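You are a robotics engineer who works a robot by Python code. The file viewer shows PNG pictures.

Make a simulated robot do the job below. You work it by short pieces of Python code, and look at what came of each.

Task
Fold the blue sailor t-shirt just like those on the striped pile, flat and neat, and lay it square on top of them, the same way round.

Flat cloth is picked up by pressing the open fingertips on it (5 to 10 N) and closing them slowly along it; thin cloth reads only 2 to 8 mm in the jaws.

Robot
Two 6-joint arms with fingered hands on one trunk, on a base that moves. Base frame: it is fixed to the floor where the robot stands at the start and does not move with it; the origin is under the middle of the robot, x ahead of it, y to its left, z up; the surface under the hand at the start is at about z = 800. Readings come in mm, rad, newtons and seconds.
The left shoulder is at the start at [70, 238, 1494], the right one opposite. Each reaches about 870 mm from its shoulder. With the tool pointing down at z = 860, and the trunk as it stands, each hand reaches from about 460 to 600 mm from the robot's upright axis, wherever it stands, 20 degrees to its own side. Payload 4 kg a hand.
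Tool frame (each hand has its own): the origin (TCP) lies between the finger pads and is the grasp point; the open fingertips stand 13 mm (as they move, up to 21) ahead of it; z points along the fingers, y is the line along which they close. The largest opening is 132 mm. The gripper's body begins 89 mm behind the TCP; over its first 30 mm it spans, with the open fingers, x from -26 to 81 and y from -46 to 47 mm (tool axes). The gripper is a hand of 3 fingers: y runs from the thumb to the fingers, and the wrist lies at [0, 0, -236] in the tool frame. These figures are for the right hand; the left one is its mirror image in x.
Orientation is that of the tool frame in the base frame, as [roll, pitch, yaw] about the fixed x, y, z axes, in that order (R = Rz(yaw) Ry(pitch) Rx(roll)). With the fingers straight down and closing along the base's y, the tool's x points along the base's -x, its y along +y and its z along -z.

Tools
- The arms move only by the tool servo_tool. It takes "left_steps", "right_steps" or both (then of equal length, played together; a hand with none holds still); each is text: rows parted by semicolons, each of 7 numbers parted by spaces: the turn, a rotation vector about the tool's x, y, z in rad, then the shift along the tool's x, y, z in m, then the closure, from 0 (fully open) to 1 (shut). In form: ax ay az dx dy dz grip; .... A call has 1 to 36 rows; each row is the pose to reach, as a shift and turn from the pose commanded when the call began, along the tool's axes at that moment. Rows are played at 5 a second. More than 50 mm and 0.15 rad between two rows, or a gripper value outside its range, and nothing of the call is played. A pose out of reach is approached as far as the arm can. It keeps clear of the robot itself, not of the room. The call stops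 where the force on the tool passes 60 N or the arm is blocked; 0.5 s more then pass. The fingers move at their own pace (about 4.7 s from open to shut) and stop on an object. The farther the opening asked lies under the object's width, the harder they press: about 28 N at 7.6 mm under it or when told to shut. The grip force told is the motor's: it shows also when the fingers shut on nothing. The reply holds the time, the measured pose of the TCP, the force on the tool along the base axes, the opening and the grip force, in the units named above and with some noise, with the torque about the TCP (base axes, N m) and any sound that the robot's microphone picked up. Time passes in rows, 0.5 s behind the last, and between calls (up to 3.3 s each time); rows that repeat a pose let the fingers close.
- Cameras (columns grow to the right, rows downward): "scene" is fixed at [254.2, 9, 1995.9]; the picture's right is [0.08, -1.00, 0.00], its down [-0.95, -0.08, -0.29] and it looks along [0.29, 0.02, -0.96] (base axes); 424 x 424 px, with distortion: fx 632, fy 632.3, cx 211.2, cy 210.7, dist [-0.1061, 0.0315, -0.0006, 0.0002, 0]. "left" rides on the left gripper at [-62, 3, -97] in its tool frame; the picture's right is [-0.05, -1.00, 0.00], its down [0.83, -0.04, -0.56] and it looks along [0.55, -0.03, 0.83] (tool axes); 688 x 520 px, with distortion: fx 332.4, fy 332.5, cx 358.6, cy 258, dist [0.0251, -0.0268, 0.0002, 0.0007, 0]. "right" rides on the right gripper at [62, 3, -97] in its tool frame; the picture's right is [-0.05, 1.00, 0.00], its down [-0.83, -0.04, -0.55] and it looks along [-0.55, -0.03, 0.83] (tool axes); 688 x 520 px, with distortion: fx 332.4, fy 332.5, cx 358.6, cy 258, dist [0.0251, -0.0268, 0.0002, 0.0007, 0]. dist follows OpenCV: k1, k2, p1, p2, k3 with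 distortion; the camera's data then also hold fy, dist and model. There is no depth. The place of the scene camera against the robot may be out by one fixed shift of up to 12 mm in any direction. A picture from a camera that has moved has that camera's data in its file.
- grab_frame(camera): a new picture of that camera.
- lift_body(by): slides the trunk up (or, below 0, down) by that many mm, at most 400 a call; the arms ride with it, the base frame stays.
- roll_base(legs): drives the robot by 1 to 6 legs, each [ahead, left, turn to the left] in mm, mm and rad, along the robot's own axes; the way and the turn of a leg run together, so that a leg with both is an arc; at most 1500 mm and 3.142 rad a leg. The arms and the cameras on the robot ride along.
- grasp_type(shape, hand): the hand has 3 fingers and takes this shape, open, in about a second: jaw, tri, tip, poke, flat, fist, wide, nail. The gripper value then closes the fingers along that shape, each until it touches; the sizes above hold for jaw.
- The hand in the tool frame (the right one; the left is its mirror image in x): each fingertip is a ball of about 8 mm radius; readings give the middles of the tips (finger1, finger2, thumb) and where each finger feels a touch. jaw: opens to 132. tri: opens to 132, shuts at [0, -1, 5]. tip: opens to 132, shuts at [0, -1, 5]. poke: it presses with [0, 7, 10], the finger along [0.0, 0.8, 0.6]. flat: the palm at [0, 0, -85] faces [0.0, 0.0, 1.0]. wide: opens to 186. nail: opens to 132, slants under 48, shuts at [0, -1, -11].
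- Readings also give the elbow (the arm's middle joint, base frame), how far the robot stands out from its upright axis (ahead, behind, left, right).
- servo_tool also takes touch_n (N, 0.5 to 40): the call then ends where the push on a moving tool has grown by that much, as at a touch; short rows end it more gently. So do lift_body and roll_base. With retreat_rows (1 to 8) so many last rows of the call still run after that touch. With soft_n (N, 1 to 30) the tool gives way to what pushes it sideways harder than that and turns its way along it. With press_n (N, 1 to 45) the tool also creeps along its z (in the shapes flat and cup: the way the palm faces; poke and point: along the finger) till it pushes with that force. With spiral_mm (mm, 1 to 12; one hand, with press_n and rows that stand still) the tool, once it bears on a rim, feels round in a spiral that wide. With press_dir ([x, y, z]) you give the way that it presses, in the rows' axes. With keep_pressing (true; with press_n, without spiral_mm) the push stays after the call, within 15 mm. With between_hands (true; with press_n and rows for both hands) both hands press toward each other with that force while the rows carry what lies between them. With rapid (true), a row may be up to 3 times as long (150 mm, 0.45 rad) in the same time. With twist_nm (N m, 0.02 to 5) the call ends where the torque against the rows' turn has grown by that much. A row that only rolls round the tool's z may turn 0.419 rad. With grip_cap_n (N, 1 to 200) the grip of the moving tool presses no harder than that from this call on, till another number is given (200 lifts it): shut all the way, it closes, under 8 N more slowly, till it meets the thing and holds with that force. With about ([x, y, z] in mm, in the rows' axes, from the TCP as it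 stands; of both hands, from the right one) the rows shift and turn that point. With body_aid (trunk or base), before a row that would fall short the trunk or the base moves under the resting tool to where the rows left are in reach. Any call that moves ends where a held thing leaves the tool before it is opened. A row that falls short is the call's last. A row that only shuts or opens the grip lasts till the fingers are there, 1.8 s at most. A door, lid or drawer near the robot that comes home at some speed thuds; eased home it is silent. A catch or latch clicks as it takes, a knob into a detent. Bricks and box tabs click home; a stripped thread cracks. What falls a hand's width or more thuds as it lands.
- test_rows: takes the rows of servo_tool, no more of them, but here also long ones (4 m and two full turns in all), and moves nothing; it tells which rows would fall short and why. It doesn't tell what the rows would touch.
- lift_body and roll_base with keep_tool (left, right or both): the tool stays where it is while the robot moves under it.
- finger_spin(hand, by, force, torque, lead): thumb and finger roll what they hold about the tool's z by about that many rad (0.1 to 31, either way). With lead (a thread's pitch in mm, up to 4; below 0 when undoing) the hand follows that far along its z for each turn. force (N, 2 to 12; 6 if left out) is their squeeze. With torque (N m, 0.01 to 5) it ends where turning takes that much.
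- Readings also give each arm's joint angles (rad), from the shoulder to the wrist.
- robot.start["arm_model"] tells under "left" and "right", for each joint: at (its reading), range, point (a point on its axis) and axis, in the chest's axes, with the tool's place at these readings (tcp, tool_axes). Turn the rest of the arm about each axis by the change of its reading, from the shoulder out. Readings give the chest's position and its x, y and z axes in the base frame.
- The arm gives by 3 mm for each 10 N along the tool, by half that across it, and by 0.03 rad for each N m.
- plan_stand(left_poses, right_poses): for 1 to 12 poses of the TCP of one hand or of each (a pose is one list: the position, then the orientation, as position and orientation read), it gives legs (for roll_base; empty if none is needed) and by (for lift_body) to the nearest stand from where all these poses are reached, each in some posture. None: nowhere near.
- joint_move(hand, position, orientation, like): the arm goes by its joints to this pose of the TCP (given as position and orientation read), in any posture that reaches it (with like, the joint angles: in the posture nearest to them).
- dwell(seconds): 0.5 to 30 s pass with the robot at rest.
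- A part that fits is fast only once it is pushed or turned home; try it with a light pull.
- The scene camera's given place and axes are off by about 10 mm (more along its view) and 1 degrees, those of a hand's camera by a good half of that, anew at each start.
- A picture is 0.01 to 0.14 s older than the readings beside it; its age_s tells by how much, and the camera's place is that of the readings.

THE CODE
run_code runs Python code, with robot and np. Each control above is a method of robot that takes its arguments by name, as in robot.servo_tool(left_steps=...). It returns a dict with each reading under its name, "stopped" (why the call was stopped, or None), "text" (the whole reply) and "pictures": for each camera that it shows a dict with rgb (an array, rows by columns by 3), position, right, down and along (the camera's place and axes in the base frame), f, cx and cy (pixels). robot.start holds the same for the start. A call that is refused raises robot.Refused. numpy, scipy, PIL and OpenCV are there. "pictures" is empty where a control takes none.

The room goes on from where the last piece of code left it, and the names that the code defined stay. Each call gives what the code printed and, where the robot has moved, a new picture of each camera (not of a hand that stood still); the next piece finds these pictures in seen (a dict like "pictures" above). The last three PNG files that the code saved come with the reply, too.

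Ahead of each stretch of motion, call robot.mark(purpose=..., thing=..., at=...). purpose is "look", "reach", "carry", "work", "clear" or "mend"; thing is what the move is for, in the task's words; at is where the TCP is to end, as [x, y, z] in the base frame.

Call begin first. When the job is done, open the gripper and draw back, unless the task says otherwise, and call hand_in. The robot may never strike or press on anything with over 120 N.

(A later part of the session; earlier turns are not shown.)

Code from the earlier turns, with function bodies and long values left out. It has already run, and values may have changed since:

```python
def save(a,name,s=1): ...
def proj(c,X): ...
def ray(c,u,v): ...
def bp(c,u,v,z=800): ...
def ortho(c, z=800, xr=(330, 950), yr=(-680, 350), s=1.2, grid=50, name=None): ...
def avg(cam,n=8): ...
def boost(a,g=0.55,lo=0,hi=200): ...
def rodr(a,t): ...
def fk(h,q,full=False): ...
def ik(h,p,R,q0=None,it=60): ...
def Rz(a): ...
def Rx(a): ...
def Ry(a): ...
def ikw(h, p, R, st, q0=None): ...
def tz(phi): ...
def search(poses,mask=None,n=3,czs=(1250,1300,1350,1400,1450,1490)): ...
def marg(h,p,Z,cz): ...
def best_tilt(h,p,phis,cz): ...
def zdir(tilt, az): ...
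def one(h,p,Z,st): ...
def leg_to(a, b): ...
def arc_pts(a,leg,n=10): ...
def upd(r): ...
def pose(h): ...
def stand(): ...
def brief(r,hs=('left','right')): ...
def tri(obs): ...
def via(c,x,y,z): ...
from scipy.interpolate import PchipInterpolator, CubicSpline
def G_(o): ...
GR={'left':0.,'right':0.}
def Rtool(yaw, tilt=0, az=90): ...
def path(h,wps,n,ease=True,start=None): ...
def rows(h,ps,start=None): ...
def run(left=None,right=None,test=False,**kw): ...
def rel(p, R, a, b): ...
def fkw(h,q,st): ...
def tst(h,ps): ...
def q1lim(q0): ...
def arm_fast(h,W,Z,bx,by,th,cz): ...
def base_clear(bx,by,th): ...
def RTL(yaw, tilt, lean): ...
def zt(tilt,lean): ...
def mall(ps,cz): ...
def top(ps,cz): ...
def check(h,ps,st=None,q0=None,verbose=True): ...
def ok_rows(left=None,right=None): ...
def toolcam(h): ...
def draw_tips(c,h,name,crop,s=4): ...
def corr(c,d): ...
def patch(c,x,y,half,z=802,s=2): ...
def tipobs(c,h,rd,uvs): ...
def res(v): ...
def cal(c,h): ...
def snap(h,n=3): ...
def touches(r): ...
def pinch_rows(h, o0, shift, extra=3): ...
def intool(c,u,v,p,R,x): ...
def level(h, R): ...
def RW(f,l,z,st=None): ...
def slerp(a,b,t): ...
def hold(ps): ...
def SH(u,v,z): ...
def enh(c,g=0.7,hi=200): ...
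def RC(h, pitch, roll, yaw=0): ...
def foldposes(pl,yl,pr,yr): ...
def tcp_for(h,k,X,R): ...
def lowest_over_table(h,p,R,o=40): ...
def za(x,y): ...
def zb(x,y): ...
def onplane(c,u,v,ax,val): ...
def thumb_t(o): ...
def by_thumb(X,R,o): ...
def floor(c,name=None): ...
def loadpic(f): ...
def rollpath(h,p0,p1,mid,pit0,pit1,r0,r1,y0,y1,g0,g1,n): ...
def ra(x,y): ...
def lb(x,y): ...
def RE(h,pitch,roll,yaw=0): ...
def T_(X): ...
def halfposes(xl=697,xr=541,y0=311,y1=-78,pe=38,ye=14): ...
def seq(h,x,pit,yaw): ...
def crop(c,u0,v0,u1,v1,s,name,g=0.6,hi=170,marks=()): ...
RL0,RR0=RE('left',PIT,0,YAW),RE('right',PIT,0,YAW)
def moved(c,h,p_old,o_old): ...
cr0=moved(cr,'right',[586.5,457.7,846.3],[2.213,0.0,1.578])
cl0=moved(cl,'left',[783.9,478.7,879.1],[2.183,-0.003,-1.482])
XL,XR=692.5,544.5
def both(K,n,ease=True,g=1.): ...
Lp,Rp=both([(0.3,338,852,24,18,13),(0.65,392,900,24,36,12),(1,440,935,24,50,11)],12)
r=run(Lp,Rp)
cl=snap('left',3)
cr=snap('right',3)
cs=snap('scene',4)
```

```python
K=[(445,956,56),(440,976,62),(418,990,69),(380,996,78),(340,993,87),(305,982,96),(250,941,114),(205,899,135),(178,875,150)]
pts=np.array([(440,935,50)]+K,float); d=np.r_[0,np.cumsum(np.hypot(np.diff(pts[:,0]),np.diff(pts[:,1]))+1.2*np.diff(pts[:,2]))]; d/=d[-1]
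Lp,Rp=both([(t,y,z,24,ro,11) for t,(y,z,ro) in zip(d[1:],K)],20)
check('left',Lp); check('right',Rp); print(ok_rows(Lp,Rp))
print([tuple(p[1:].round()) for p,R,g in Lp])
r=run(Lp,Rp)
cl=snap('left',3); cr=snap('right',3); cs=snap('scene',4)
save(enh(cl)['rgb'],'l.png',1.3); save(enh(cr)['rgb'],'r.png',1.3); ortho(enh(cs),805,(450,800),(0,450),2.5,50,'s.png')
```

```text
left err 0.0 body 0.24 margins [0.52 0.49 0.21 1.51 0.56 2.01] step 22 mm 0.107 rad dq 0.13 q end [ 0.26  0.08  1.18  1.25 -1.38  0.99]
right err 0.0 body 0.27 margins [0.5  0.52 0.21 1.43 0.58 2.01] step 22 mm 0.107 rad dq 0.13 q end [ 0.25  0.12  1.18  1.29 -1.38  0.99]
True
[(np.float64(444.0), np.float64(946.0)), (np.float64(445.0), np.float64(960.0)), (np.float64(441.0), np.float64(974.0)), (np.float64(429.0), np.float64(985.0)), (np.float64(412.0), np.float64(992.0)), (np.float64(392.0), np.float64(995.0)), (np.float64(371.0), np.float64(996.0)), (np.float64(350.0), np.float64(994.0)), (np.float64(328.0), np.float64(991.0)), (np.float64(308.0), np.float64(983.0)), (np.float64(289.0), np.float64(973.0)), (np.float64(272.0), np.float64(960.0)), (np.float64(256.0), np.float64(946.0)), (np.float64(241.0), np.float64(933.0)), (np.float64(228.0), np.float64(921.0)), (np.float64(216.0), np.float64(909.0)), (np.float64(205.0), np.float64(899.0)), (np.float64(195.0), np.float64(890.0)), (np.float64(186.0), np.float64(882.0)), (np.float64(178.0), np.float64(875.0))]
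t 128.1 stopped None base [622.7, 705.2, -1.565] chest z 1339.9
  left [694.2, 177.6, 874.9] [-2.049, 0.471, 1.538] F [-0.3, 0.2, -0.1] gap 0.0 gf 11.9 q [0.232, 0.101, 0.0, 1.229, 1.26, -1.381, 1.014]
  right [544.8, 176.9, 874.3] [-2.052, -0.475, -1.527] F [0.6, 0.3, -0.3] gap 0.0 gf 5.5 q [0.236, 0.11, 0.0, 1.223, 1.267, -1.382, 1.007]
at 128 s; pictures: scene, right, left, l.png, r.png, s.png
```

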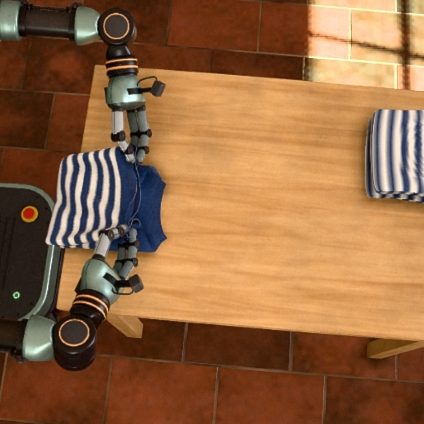

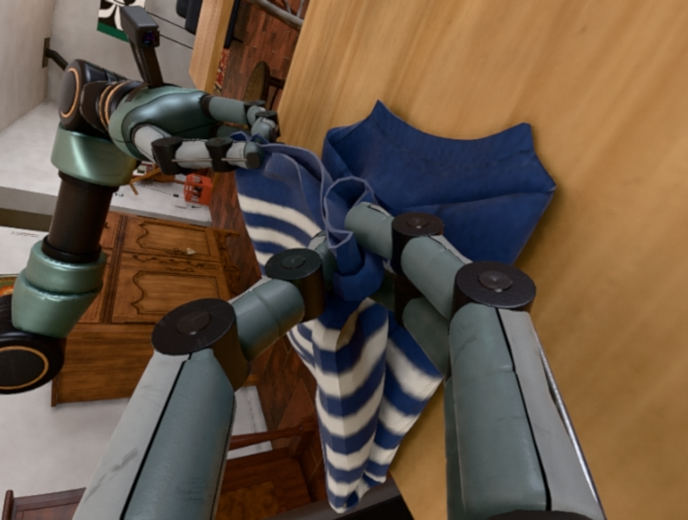

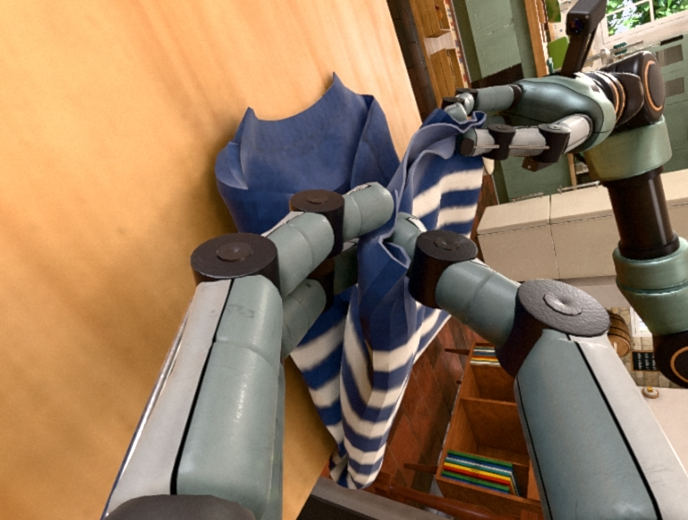

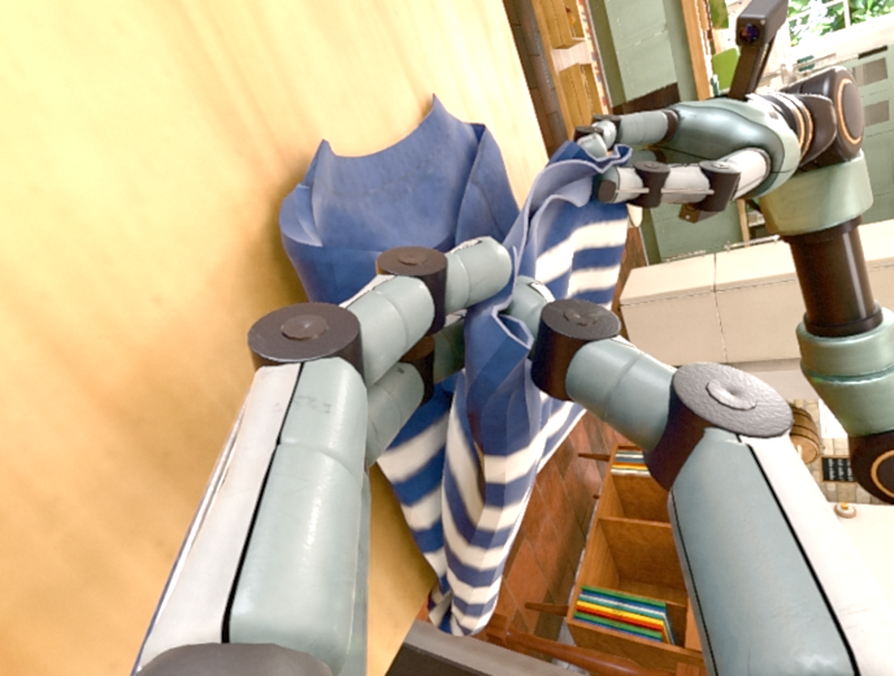

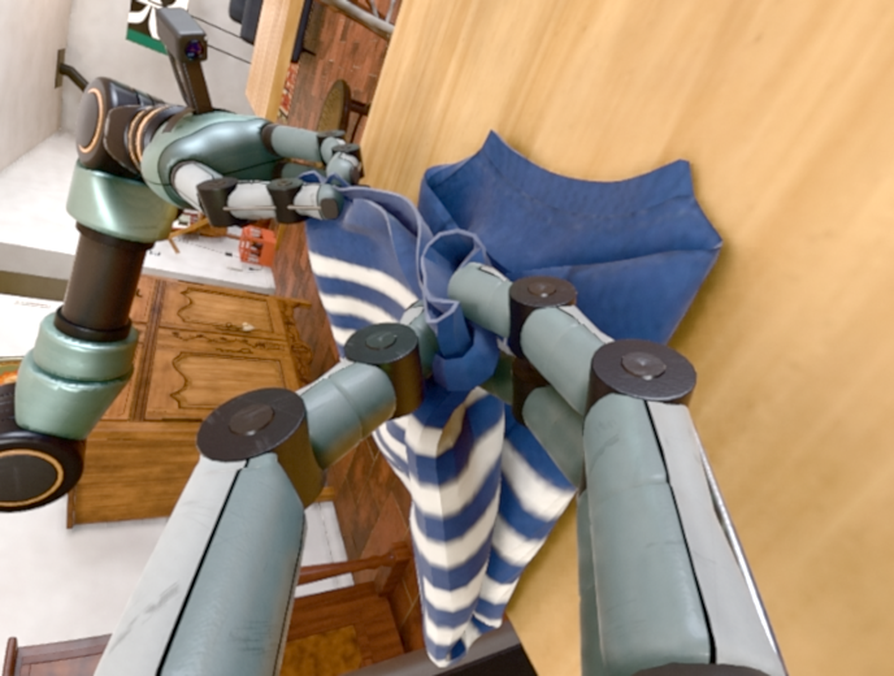

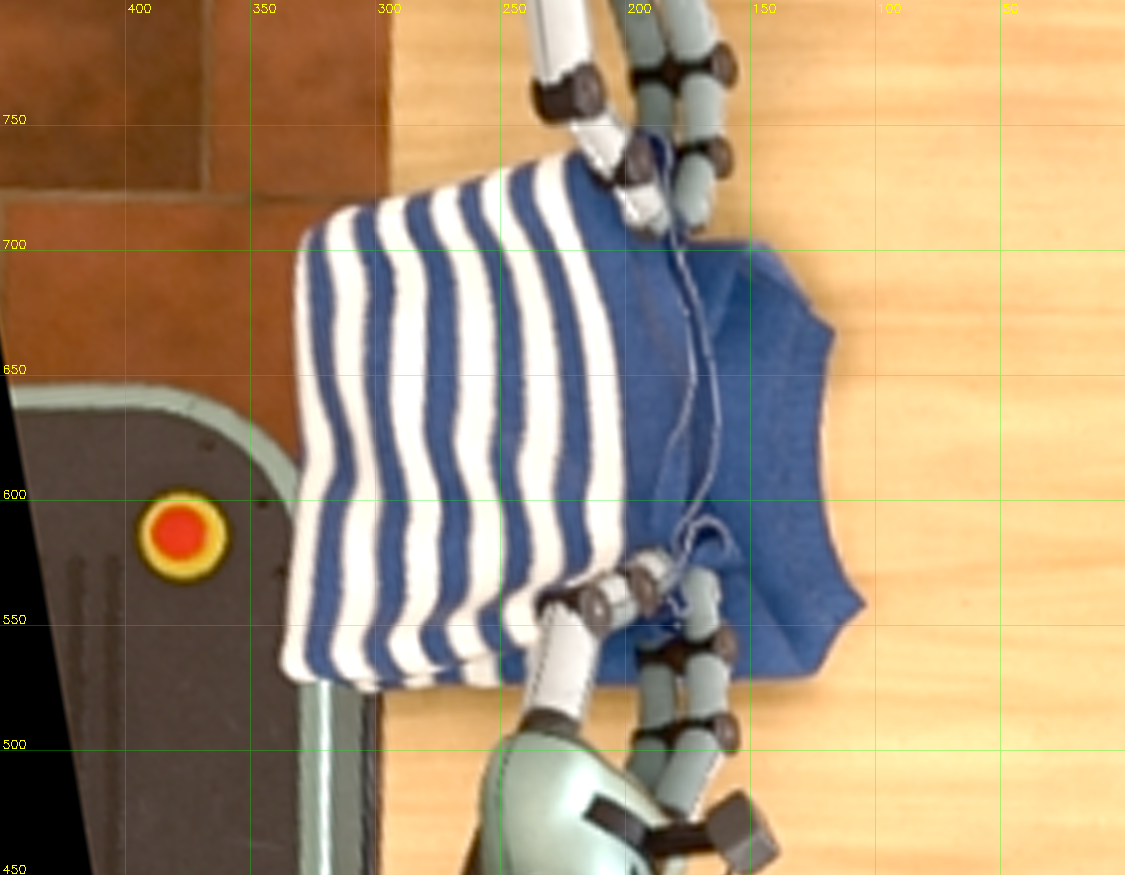

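```python
RLe,RRe=RE('left',24,170,9),RE('right',24,170,9)
Lp=path('left',[(0.55,(690,155,856),RE('left',24,162,10),1.),(1,(688,141,846),RLe,1.)],6)
Rp=path('right',[(0.55,(541,153,855),RE('right',24,162,10),1.),(1,(539,138,845),RRe,1.)],6)
check('left',Lp); check('right',Rp); print(ok_rows(Lp,Rp), lowest_over_table('left',Lp[-1][0],RLe,20), lowest_over_table('right',Rp[-1][0],RRe,20))
r=run(Lp,Rp)
cl=snap('left',3); cr=snap('right',3); cs=snap('scene',4)
save(enh(cl)['rgb'],'l.png',1.3); save(enh(cr)['rgb'],'r.png',1.3); ortho(enh(cs),815,(450,800),(0,450),2.5,50,'s.png')
```

```text
left err 0.3 body 0.23 margins [1.44 0.46 0.71 1.6  0.63 1.87] step 10 mm 0.071 rad dq 0.09 q end [ 0.49  0.06  0.75  1.26 -1.35  1.13]
right err 0.0 body 0.27 margins [1.44 0.51 0.68 1.56 0.63 1.9 ] step 10 mm 0.073 rad dq 0.09 q end [ 0.5   0.11  0.71  1.3  -1.37  1.1 ]
True (15.0, array([ 23.,  39., -19.])) (14.0, array([-23.,  39., -19.]))
t 130.5 stopped None base [622.7, 705.2, -1.565] chest z 1339.9
  left [687.3, 141.2, 846.4] [-1.991, 0.164, 1.653] F [-0.2, 0.2, -0.1] gap 0.0 gf 11.4 q [0.452, 0.075, 0.0, 0.815, 1.267, -1.363, 1.147]
  right [538.8, 138.1, 845.5] [-1.997, -0.161, -1.66] F [0.2, 0.6, -0.3] gap 0.0 gf 5.1 q [0.456, 0.105, 0.0, 0.805, 1.288, -1.368, 1.143]
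at 136 s; pictures: scene, right, left, l.png, r.png, s.png
```

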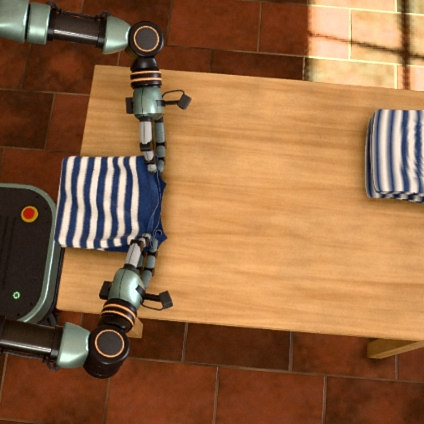

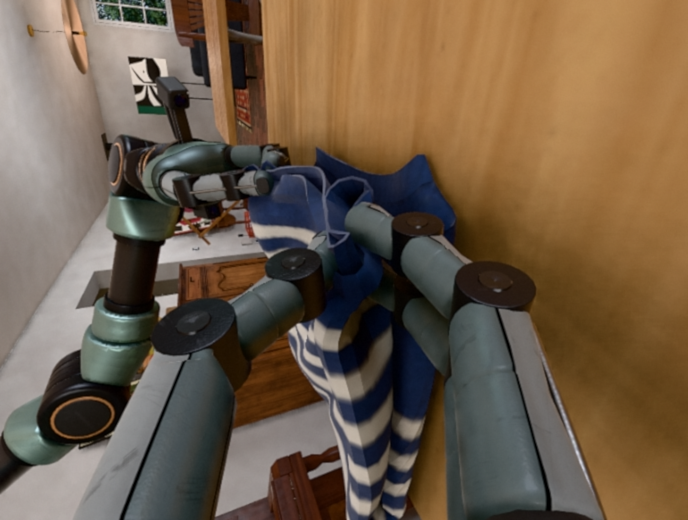

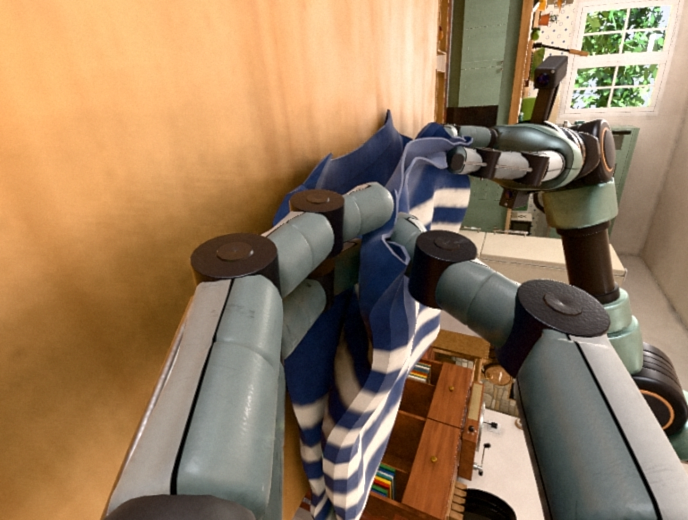

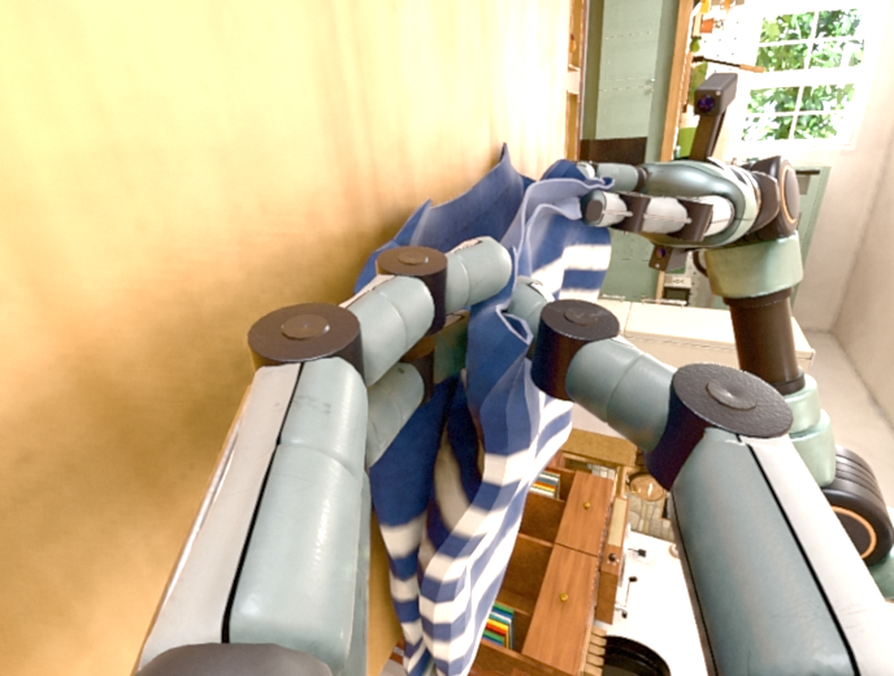

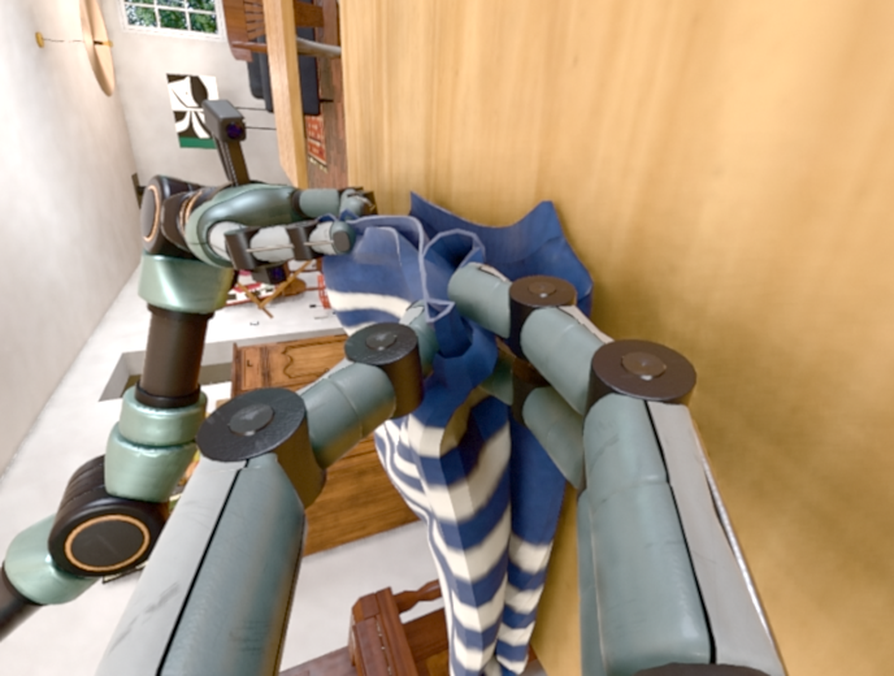

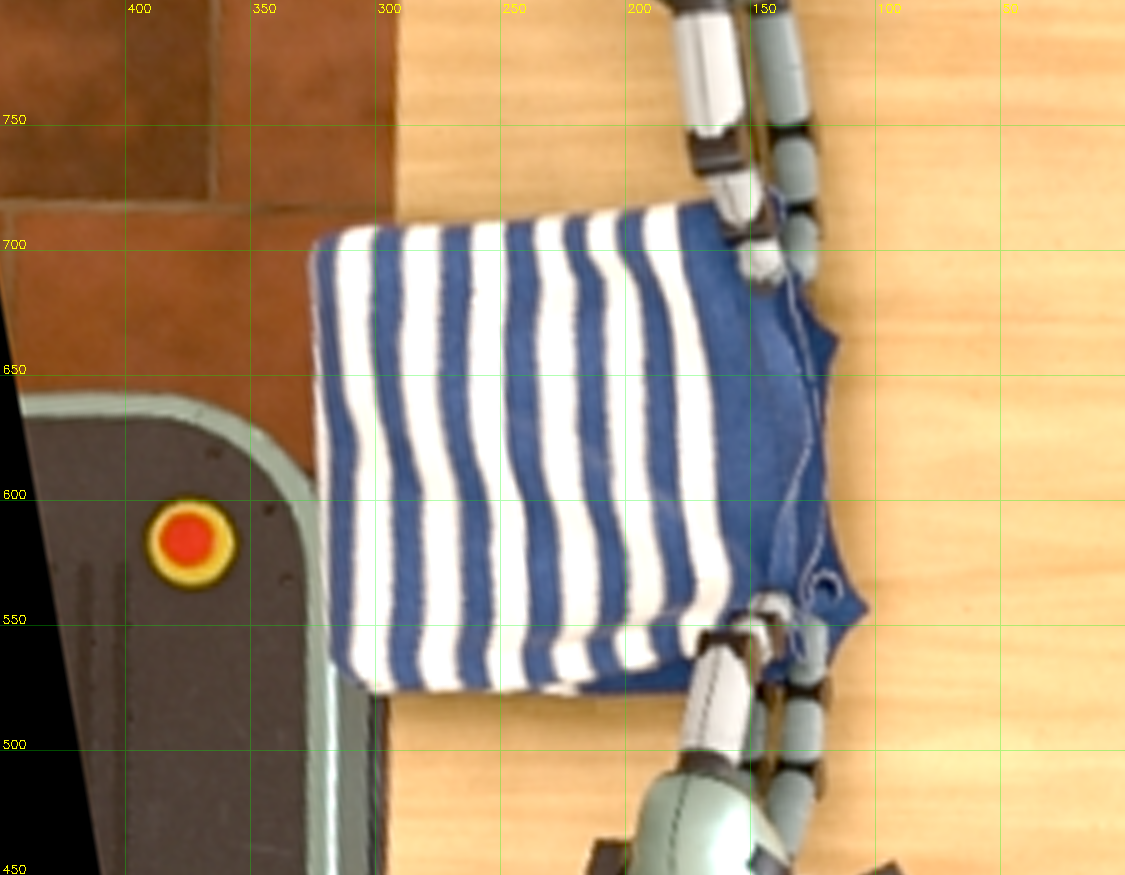

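```python
g=G_(18)
def rel(x0,x1,y,R):
    ps=[(np.array([x0,y,844.]),R,1.)]
    ps+=[(np.array([x0,y,844.+s]),R,g) for s in (0,1,2,3)]
    ps+=[(np.array([x0+(x1-x0)*s,y+3*s,847+3*s]),R,g) for s in (0.12,0.33,0.6,0.85,1)]
    return ps
Lp=rel(684,736,143,RLe); Rp=rel(535,487,139,RRe)
check('left',Lp); check('right',Rp); print(ok_rows(Lp,Rp), lowest_over_table('left',Lp[4][0],RLe,18))
robot.mark(purpose="clear",thing="hem corners of the blue sailor t-shirt",at=[487,142,850])
r=run(Lp,Rp)
cl=snap('left',3); cr=snap('right',3); cs=snap('scene',4)
save(enh(cl)['rgb'],'l.png',1.3); save(enh(cr)['rgb'],'r.png',1.3); ortho(enh(cs),815,(450,800),(0,450),2.5,50,'s.png')
```

```text
left err 0.2 body 0.23 margins [1.63 0.46 0.71 1.54 0.6  1.86] step 14 mm 0.000 rad dq 0.02 q end [ 0.48  0.15  0.76  1.32 -1.41  1.12]
right err 0.2 body 0.30 margins [1.65 0.52 0.66 1.5  0.58 1.89] step 13 mm 0.000 rad dq 0.02 q end [ 0.51  0.2   0.7   1.36 -1.43  1.08]
True (16.9, array([ 23.,  38., -19.]))
t 142.3 stopped None base [622.7, 705.2, -1.565] chest z 1339.9
  left [736.7, 146.4, 849.5] [-2.0, 0.155, 1.658] F [-0.5, 0.0, -0.1] gap 17.7 gf 0.0 q [0.435, 0.164, 0.0, 0.841, 1.326, -1.415, 1.152]
  right [487.3, 141.7, 850.1] [-1.99, -0.157, -1.656] F [0.5, 0.0, -0.2] gap 18.6 gf 0.1 q [0.469, 0.195, 0.0, 0.771, 1.363, -1.435, 1.108]
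at 143 s; pictures: scene, right, left, l.png, r.png, s.png
```

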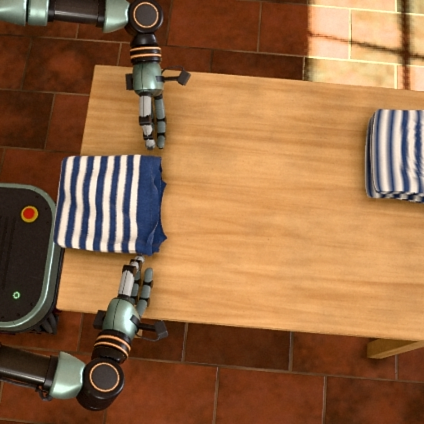

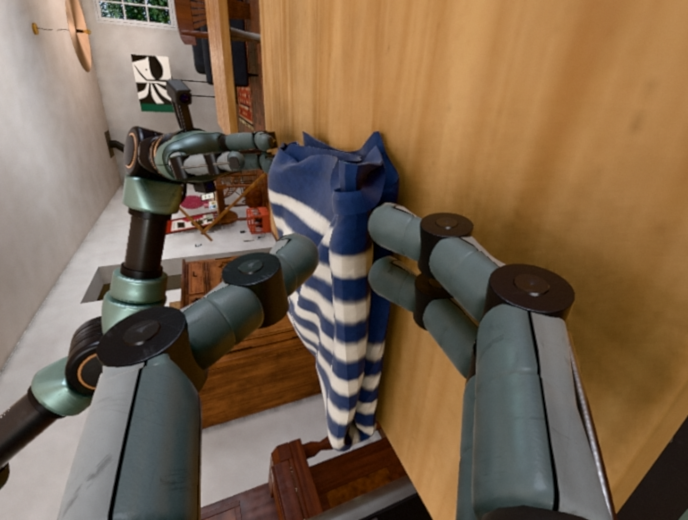

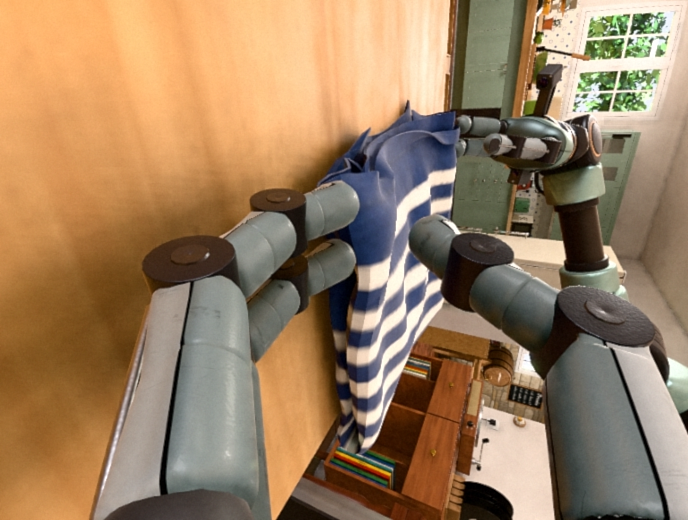

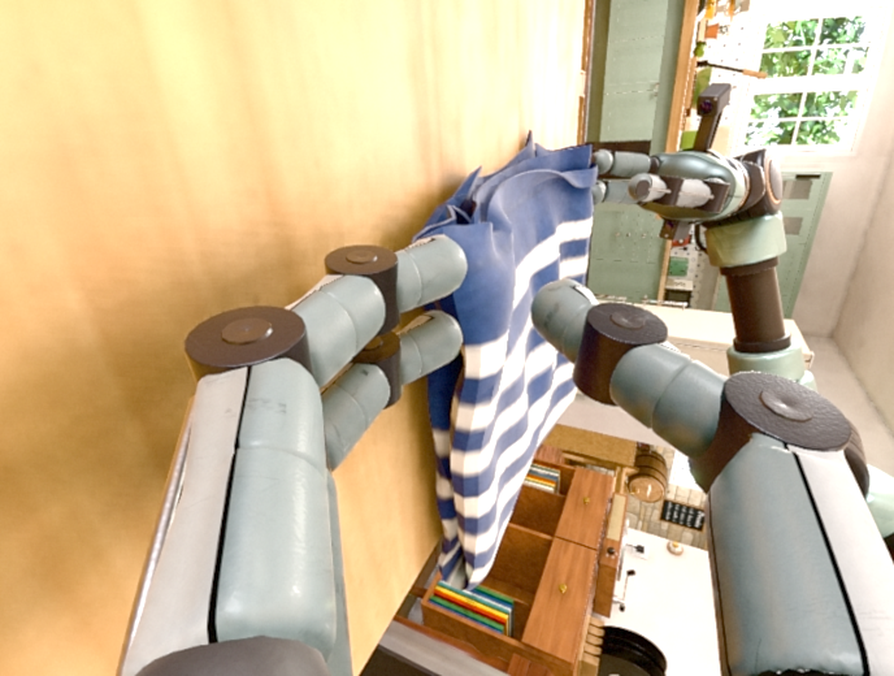

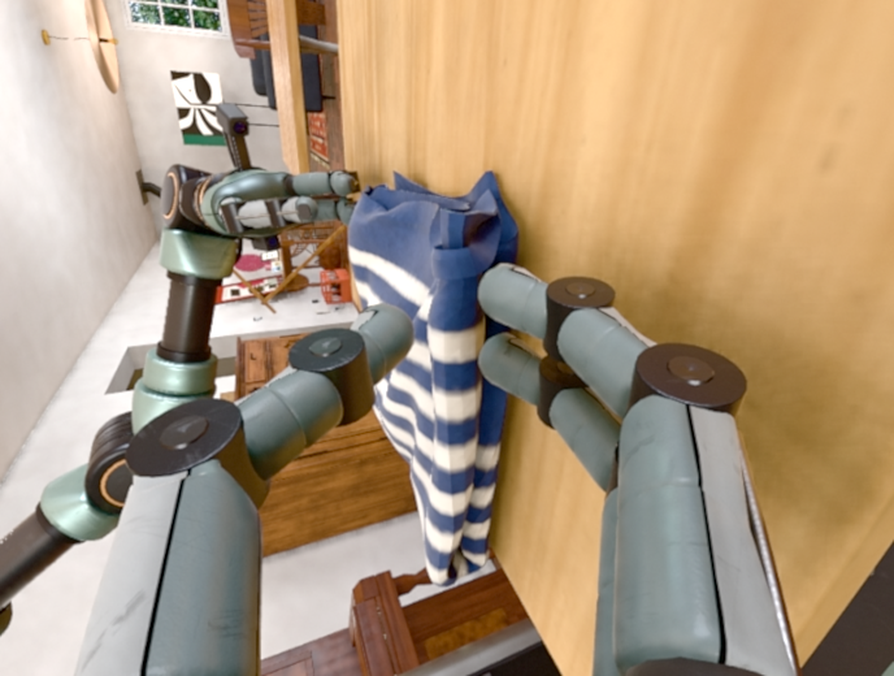

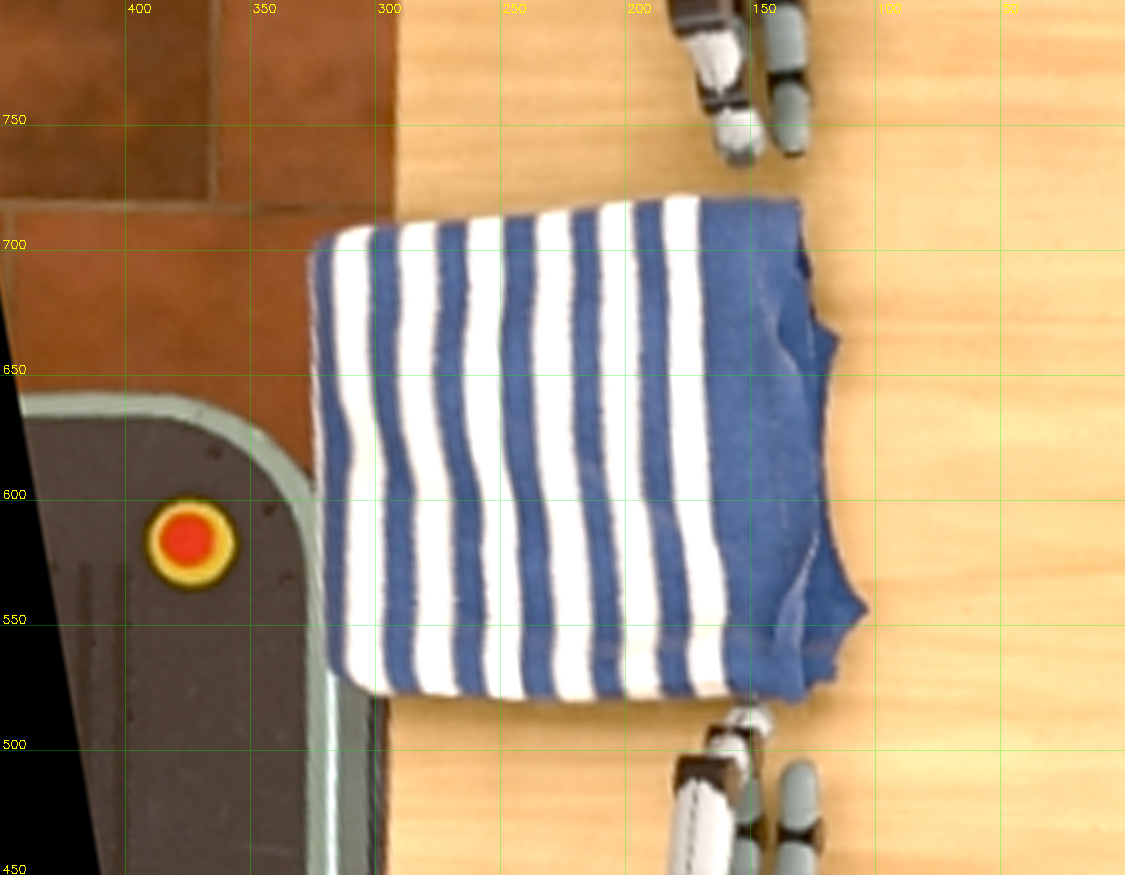

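```python
print(pose('left')[0],pose('right')[0],stand(),GR)
cl=snap('left',5); cr=snap('right',5); cs=snap('scene',5)
clA,crA,csA=cl,cr,cs
edge=[((x,298,800),(0,255,0)) for x in range(440,800,10)]
crop(cr,260,120,430,480,3,'r.png',g=0.7,hi=200,marks=edge); crop(cl,300,90,470,480,3,'l.png',g=0.8,hi=230,marks=edge)
print(cl['position'],cr['position'])
```

```text
[736.7 146.4 849.5] [487.3 141.7 850.1] (622.7, 705.2, -1.565, 1339.9) {'left': 0.8636363636363636, 'right': 0.8636363636363636}
[837.252 101.966 888.009] [386.677  88.34  892.626]
at 143 s; pictures: r.png, l.png
```

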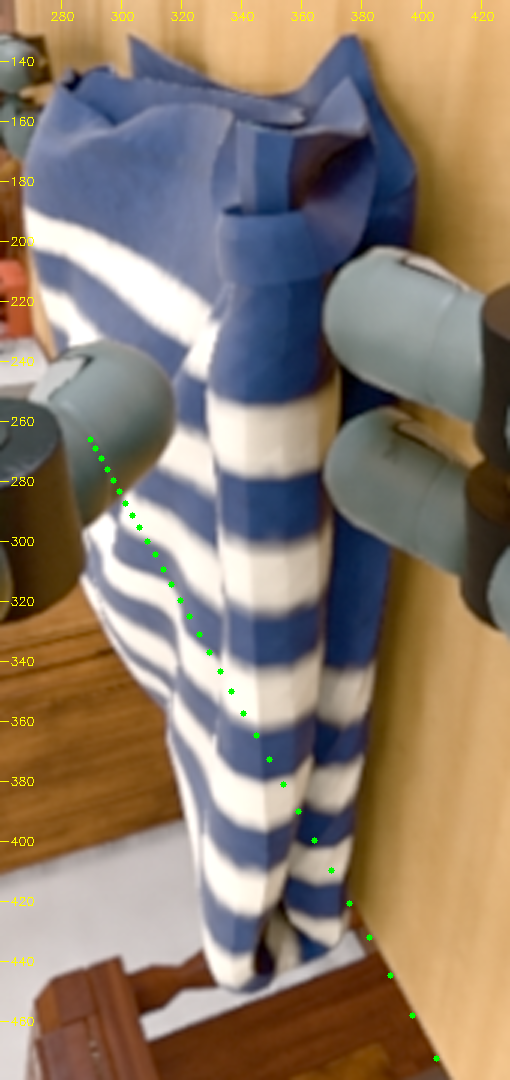

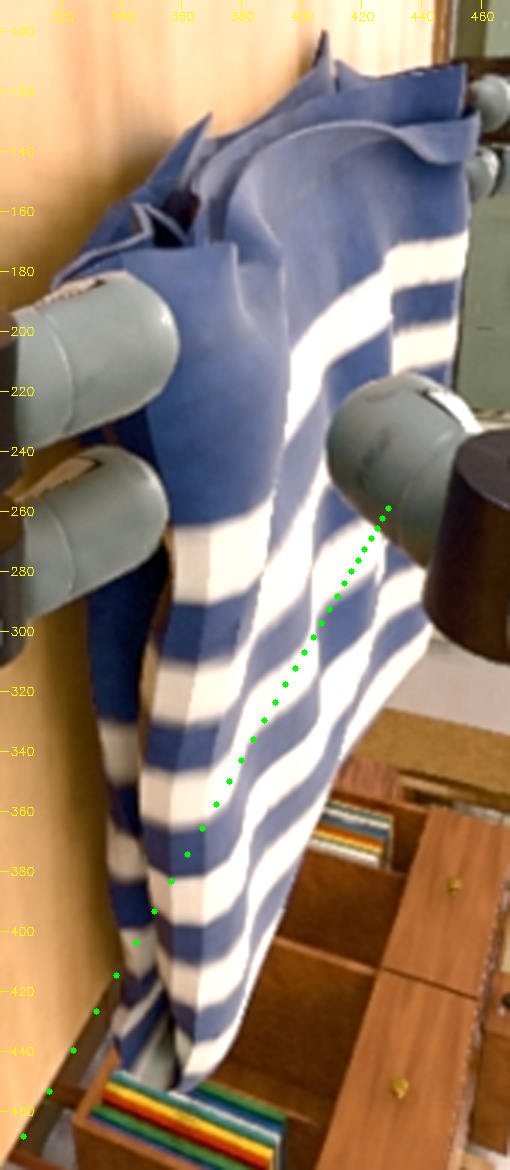

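```python
for u,v in((327,430),(335,450),(350,448),(375,434),(378,415),(333,360),(366,355),(385,345),(330,260),(372,260),(333,192),(397,180)):
    print('R',(u,v),onplane(cr,u,v,0,526))
for u,v in((380,425),(372,445),(360,453),(342,447),(337,432),(378,370),(347,355),(335,340),(390,260),(357,266),(377,172)):
    print('L',(u,v),onplane(cl,u,v,0,706))
print('far tip',tri([(cl,370,127),(cr,303,132)]),'near tip',tri([(cl,407,100),(cr,377,131)]))
```

```text
R (327, 430) [526.  284.1 839.4]
R (335, 450) [526.  307.2 833.1]
R (350, 448) [526.  311.3 821.6]
R (375, 434) [526.  306.3 802.2]
R (378, 415) [526.  287.1 801.5]
R (333, 360) [526.  225.8 836.9]
R (366, 355) [526.  228.8 815.4]
R (385, 345) [526.  224.8 802.5]
R (330, 260) [526.  160.6 840.4]
R (372, 260) [526.  164.  816.8]
R (333, 192) [526.  126.5 839.8]
R (397, 180) [526.  122.2 806.9]
L (380, 425) [706.  284.9 833.3]
L (372, 445) [706.  306.8 827.2]
L (360, 453) [706.  320.1 817.9]
L (342, 447) [706.  321.5 803.9]
L (337, 432) [706.  307.5 801.2]
L (378, 370) [706.  240.1 833.1]
L (347, 355) [706.  235.5 813.9]
L (335, 340) [706.  226.7 806.8]
L (390, 260) [706.  170.  840.9]
L (357, 266) [706.  176.  823.6]
L (377, 172) [706.  129.9 835.4]
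far tip (array([663.578, 114.984, 814.829]), [array([-0.4, -1.4]), array([-0.2,  0.9])]) near tip (array([558.84 , 103.965, 802.872]), [array([-0.1, -1.3]), array([-0.3,  1.7])])
at 143 s; pictures: none, as the robot has not moved
```

```python
def rollseq(h,K,n,ease=True):
    # K: rows of (t, x,y,z, pitch,roll,yaw, opening); first row is the start
    K=np.array(K,float); u=np.arange(1,n+1)/n; s=0.8*u+0.2*(3*u*u-2*u**3) if ease else u
    V=PchipInterpolator(K[:,0],K[:,1:])(s)
    return [(v[:3],RE(h,v[3],v[4],v[5]),G_(v[6])) for v in V],V
pL,pR=pose('left')[0],pose('right')[0]
Lp,VL=rollseq('left',[(0,*pL,24,170,9,18),(0.25,758,195,868,24,127,10,28),(0.55,760,275,868,24,76,11,42),(0.8,752,322,846,24,30,13,52),(1,740,317,818,24,0,13,52)],24)
Rp,VR=rollseq('right',[(0,*pR,24,170,9,18),(0.25,478,192,868,24,127,10,28),(0.55,476,275,868,24,76,11,42),(0.8,482,324,848,24,30,13,52),(1,492,317,820,24,0,13,52)],24)
check('left',Lp); check('right',Rp)
print([lowest_over_table('left',p,R,v[6])[0] for (p,R,g),v in zip(Lp,VL)])
print([lowest_over_table('right',p,R,v[6])[0] for (p,R,g),v in zip(Rp,VR)])
print(ok_rows(Lp,Rp))
```

```text
left err 0.3 body 0.33 margins [0.95 0.56 0.79 1.38 0.57 1.25] step 13 mm 0.146 rad dq 0.16 q end [-0.16  0.22  1.45  1.43 -1.29 -1.75]
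right err 0.3 body 0.38 margins [0.93 0.61 0.74 1.32 0.56 1.24] step 14 mm 0.146 rad dq 0.16 q end [-0.17  0.28  1.45  1.49 -1.28 -1.76]
[21.2, 23.5, 26.2, 29.1, 31.9, 34.4, 36.5, 39.3, 42.9, 47.4, 52.8, 58.9, 55.7, 48.6, 43.6, 50.2, 52.3, 51.1, 45.9, 39.7, 33.6, 27.6, 21.5, 15.3]
[21.7, 23.9, 26.4, 29.2, 31.9, 34.4, 36.5, 39.3, 42.9, 47.4, 52.8, 58.9, 55.7, 48.7, 44.4, 51.6, 54.1, 53.0, 47.9, 41.7, 35.4, 29.1, 22.4, 15.3]
True
at 143 s; pictures: scene
```

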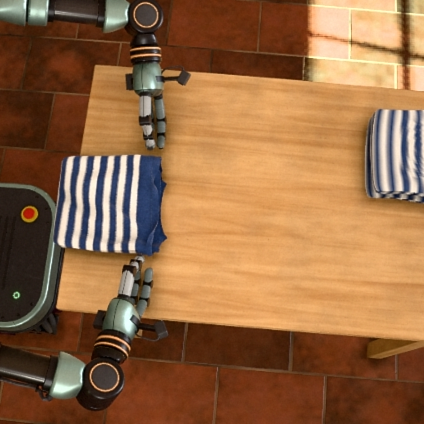

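```python
Lp,VL=rollseq('left',[(0,*pL,24,170,9,18),(0.25,758,195,868,24,127,10,28),(0.55,760,275,868,24,76,11,42),(0.8,752,322,846,24,30,13,52),(1,740,317,818,24,0,13,52)],25)
Rp,VR=rollseq('right',[(0,*pR,24,170,9,18),(0.25,478,192,868,24,127,10,28),(0.55,476,275,868,24,76,11,42),(0.8,482,324,848,24,30,13,52),(1,492,317,820,24,0,13,52)],25)
robot.mark(purpose="reach",thing="fold corners of the folded blue sailor t-shirt",at=[547,307,813])
r=run(Lp,Rp)
cl=snap('left',4); cr=snap('right',4); cs=snap('scene',4)
edge=[((x,298,800),(0,255,0)) for x in range(440,800,10)]
crop(cr,260,60,470,400,3,'r.png',g=0.7,hi=200,marks=edge); crop(cl,240,40,450,400,3,'l.png',g=0.8,hi=230,marks=edge)
ortho(enh(cs),815,(450,800),(50,420),2.5,50,'s.png')
```

```text
t 148.4 stopped None base [622.7, 705.2, -1.565] chest z 1339.9
  left [740.0, 316.5, 818.4] [1.986, -0.002, -1.349] F [-0.4, -0.1, 0.2] gap 49.8 gf 0.1 q [-0.178, 0.243, 0.0, 1.468, 1.457, -1.286, -1.758]
  right [492.7, 317.9, 819.8] [1.99, 0.002, 1.342] F [0.5, 0.6, -0.4] gap 50.7 gf 0.1 q [-0.194, 0.271, 0.0, 1.482, 1.484, -1.272, -1.752]
at 148 s; pictures: scene, right, left, r.png, l.png, s.png
```

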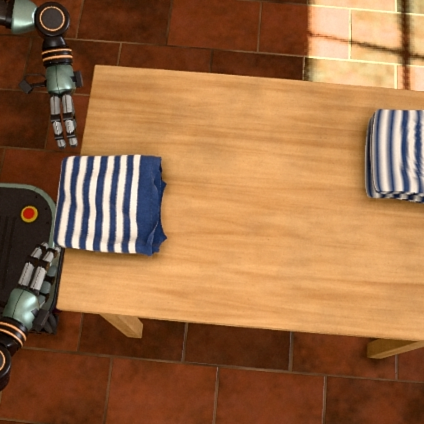

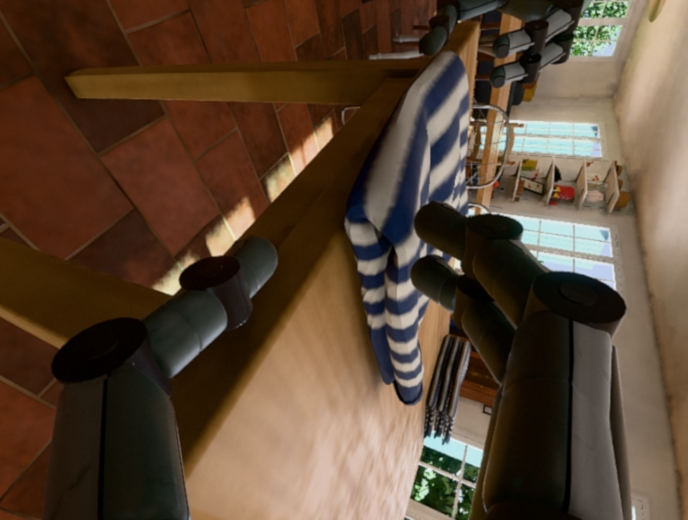

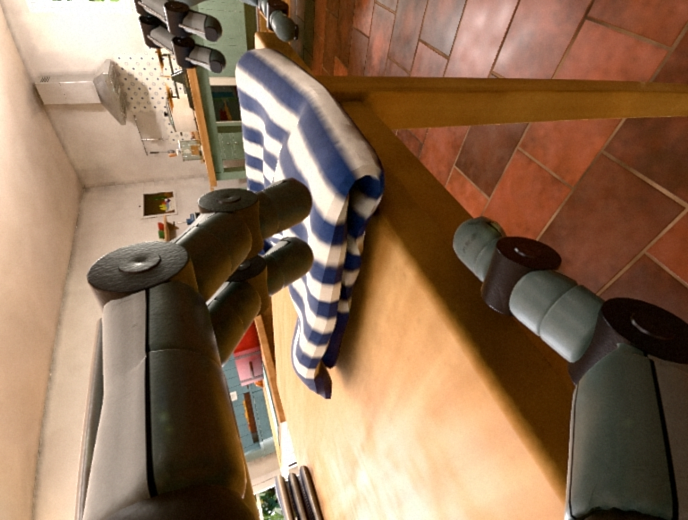

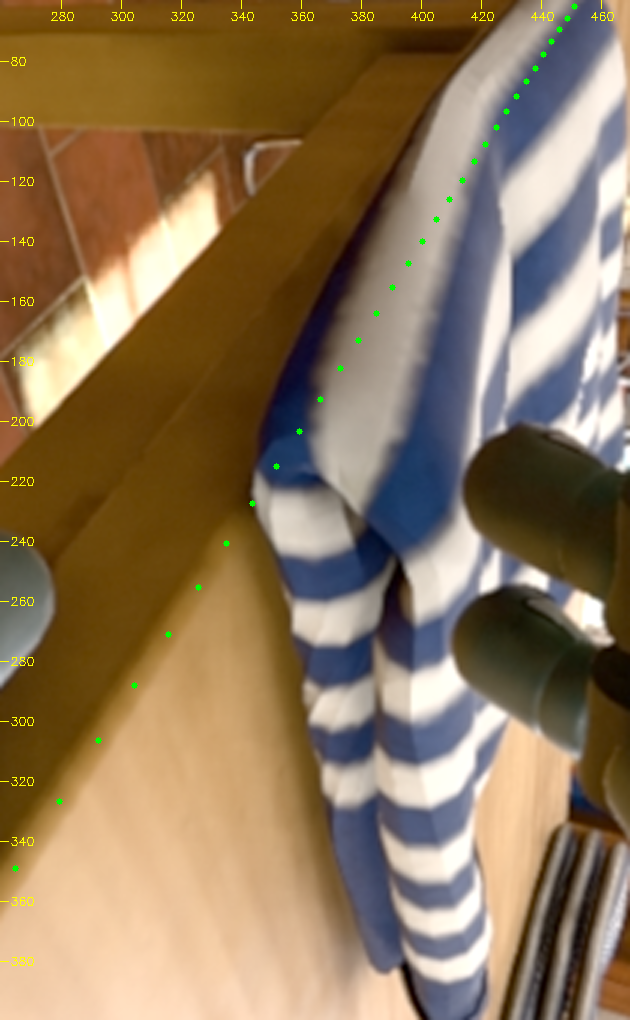

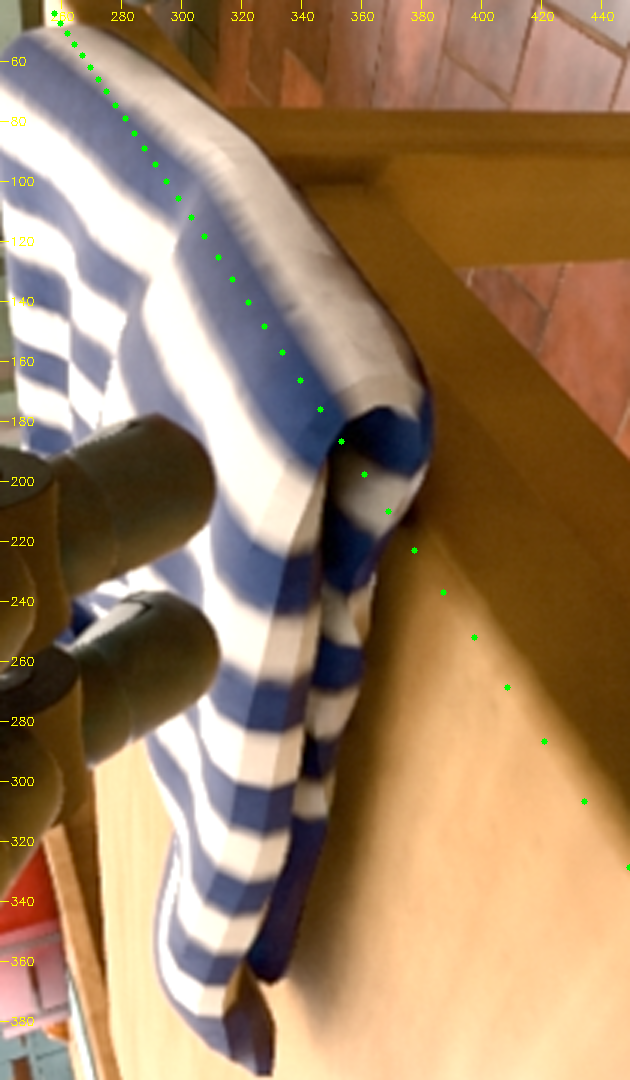

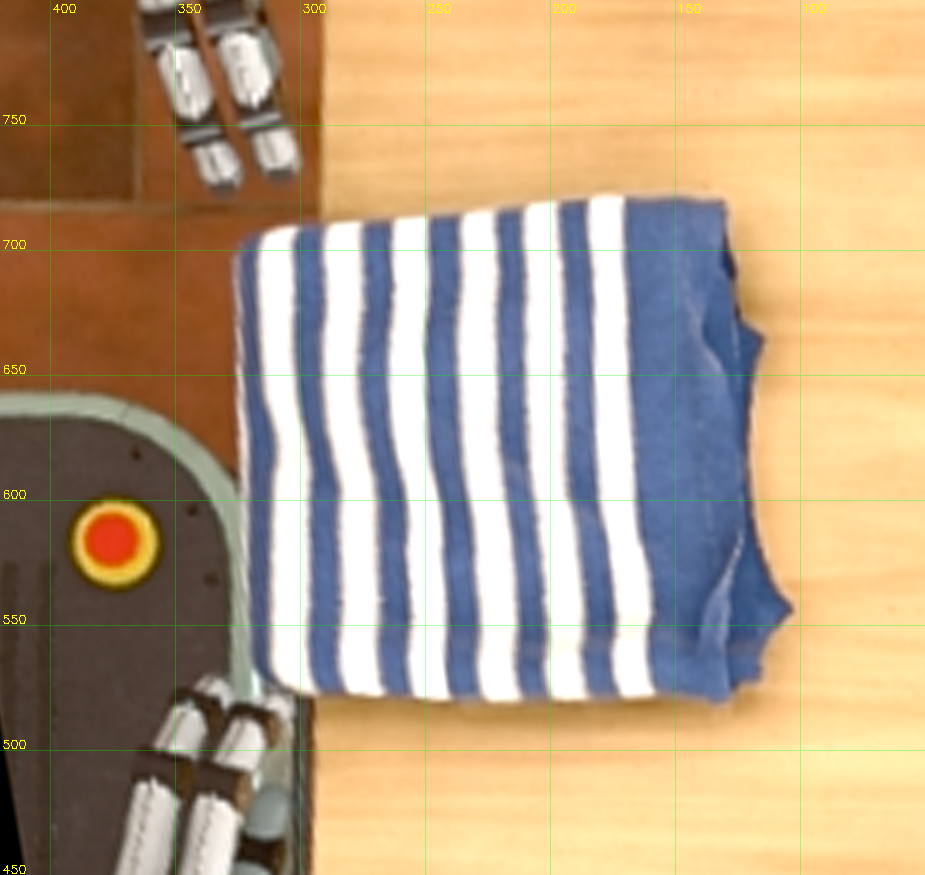

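```python
RL0,RR0=RE('left',24,0,13),RE('right',24,0,13)
Lp=path('left',[(0.45,(718,309,818),RL0,G_(52)),(1,(690,306,818),RL0,G_(52))],5)
Rp=path('right',[(0.45,(515,310.5,821),RR0,G_(52)),(1,(543,307.5,821),RR0,G_(52))],5)
for z,o in((814,44),(811,38),(809,32),(808,26),(808,20),(808.5,17)):
    Lp.append((np.array([690,306,z]),RL0,G_(o))); Rp.append((np.array([543,307.5,z+.5]),RR0,G_(o)))
print([lowest_over_table('right',p,R,(1-g)*132)[0] for p,R,g in Rp])
r=run(Lp,Rp)
cl=snap('left',4); cr=snap('right',4); cs=snap('scene',4)
crop(cr,240,60,500,420,3,'r.png',g=0.7,hi=200); crop(cl,220,40,480,420,3,'l.png',g=0.8,hi=230)
ortho(enh(cs),815,(450,800),(50,420),2.5,50,'s.png')
```

```text
[13.7, 12.3, 10.3, 9.0, 8.6, 7.8, 5.8, 5.8, 5.8, 5.8, 5.8]
t 152.0 stopped None base [622.7, 705.2, -1.565] chest z 1339.9
  left [689.8, 306.0, 807.7] [1.988, 0.002, -1.339] F [-0.5, 0.3, 0.3] gap 16.2 gf 2.4 q [-0.145, 0.105, 0.0, 1.431, 1.321, -1.267, -1.752]
  right [542.6, 307.9, 809.1] [1.991, 0.0, 1.349] F [0.7, 0.4, 0.1] gap 13.8 gf 2.6 q [-0.15, 0.133, 0.0, 1.44, 1.342, -1.274, -1.751]
at 152 s; pictures: scene, right, left, r.png, l.png, s.png
```

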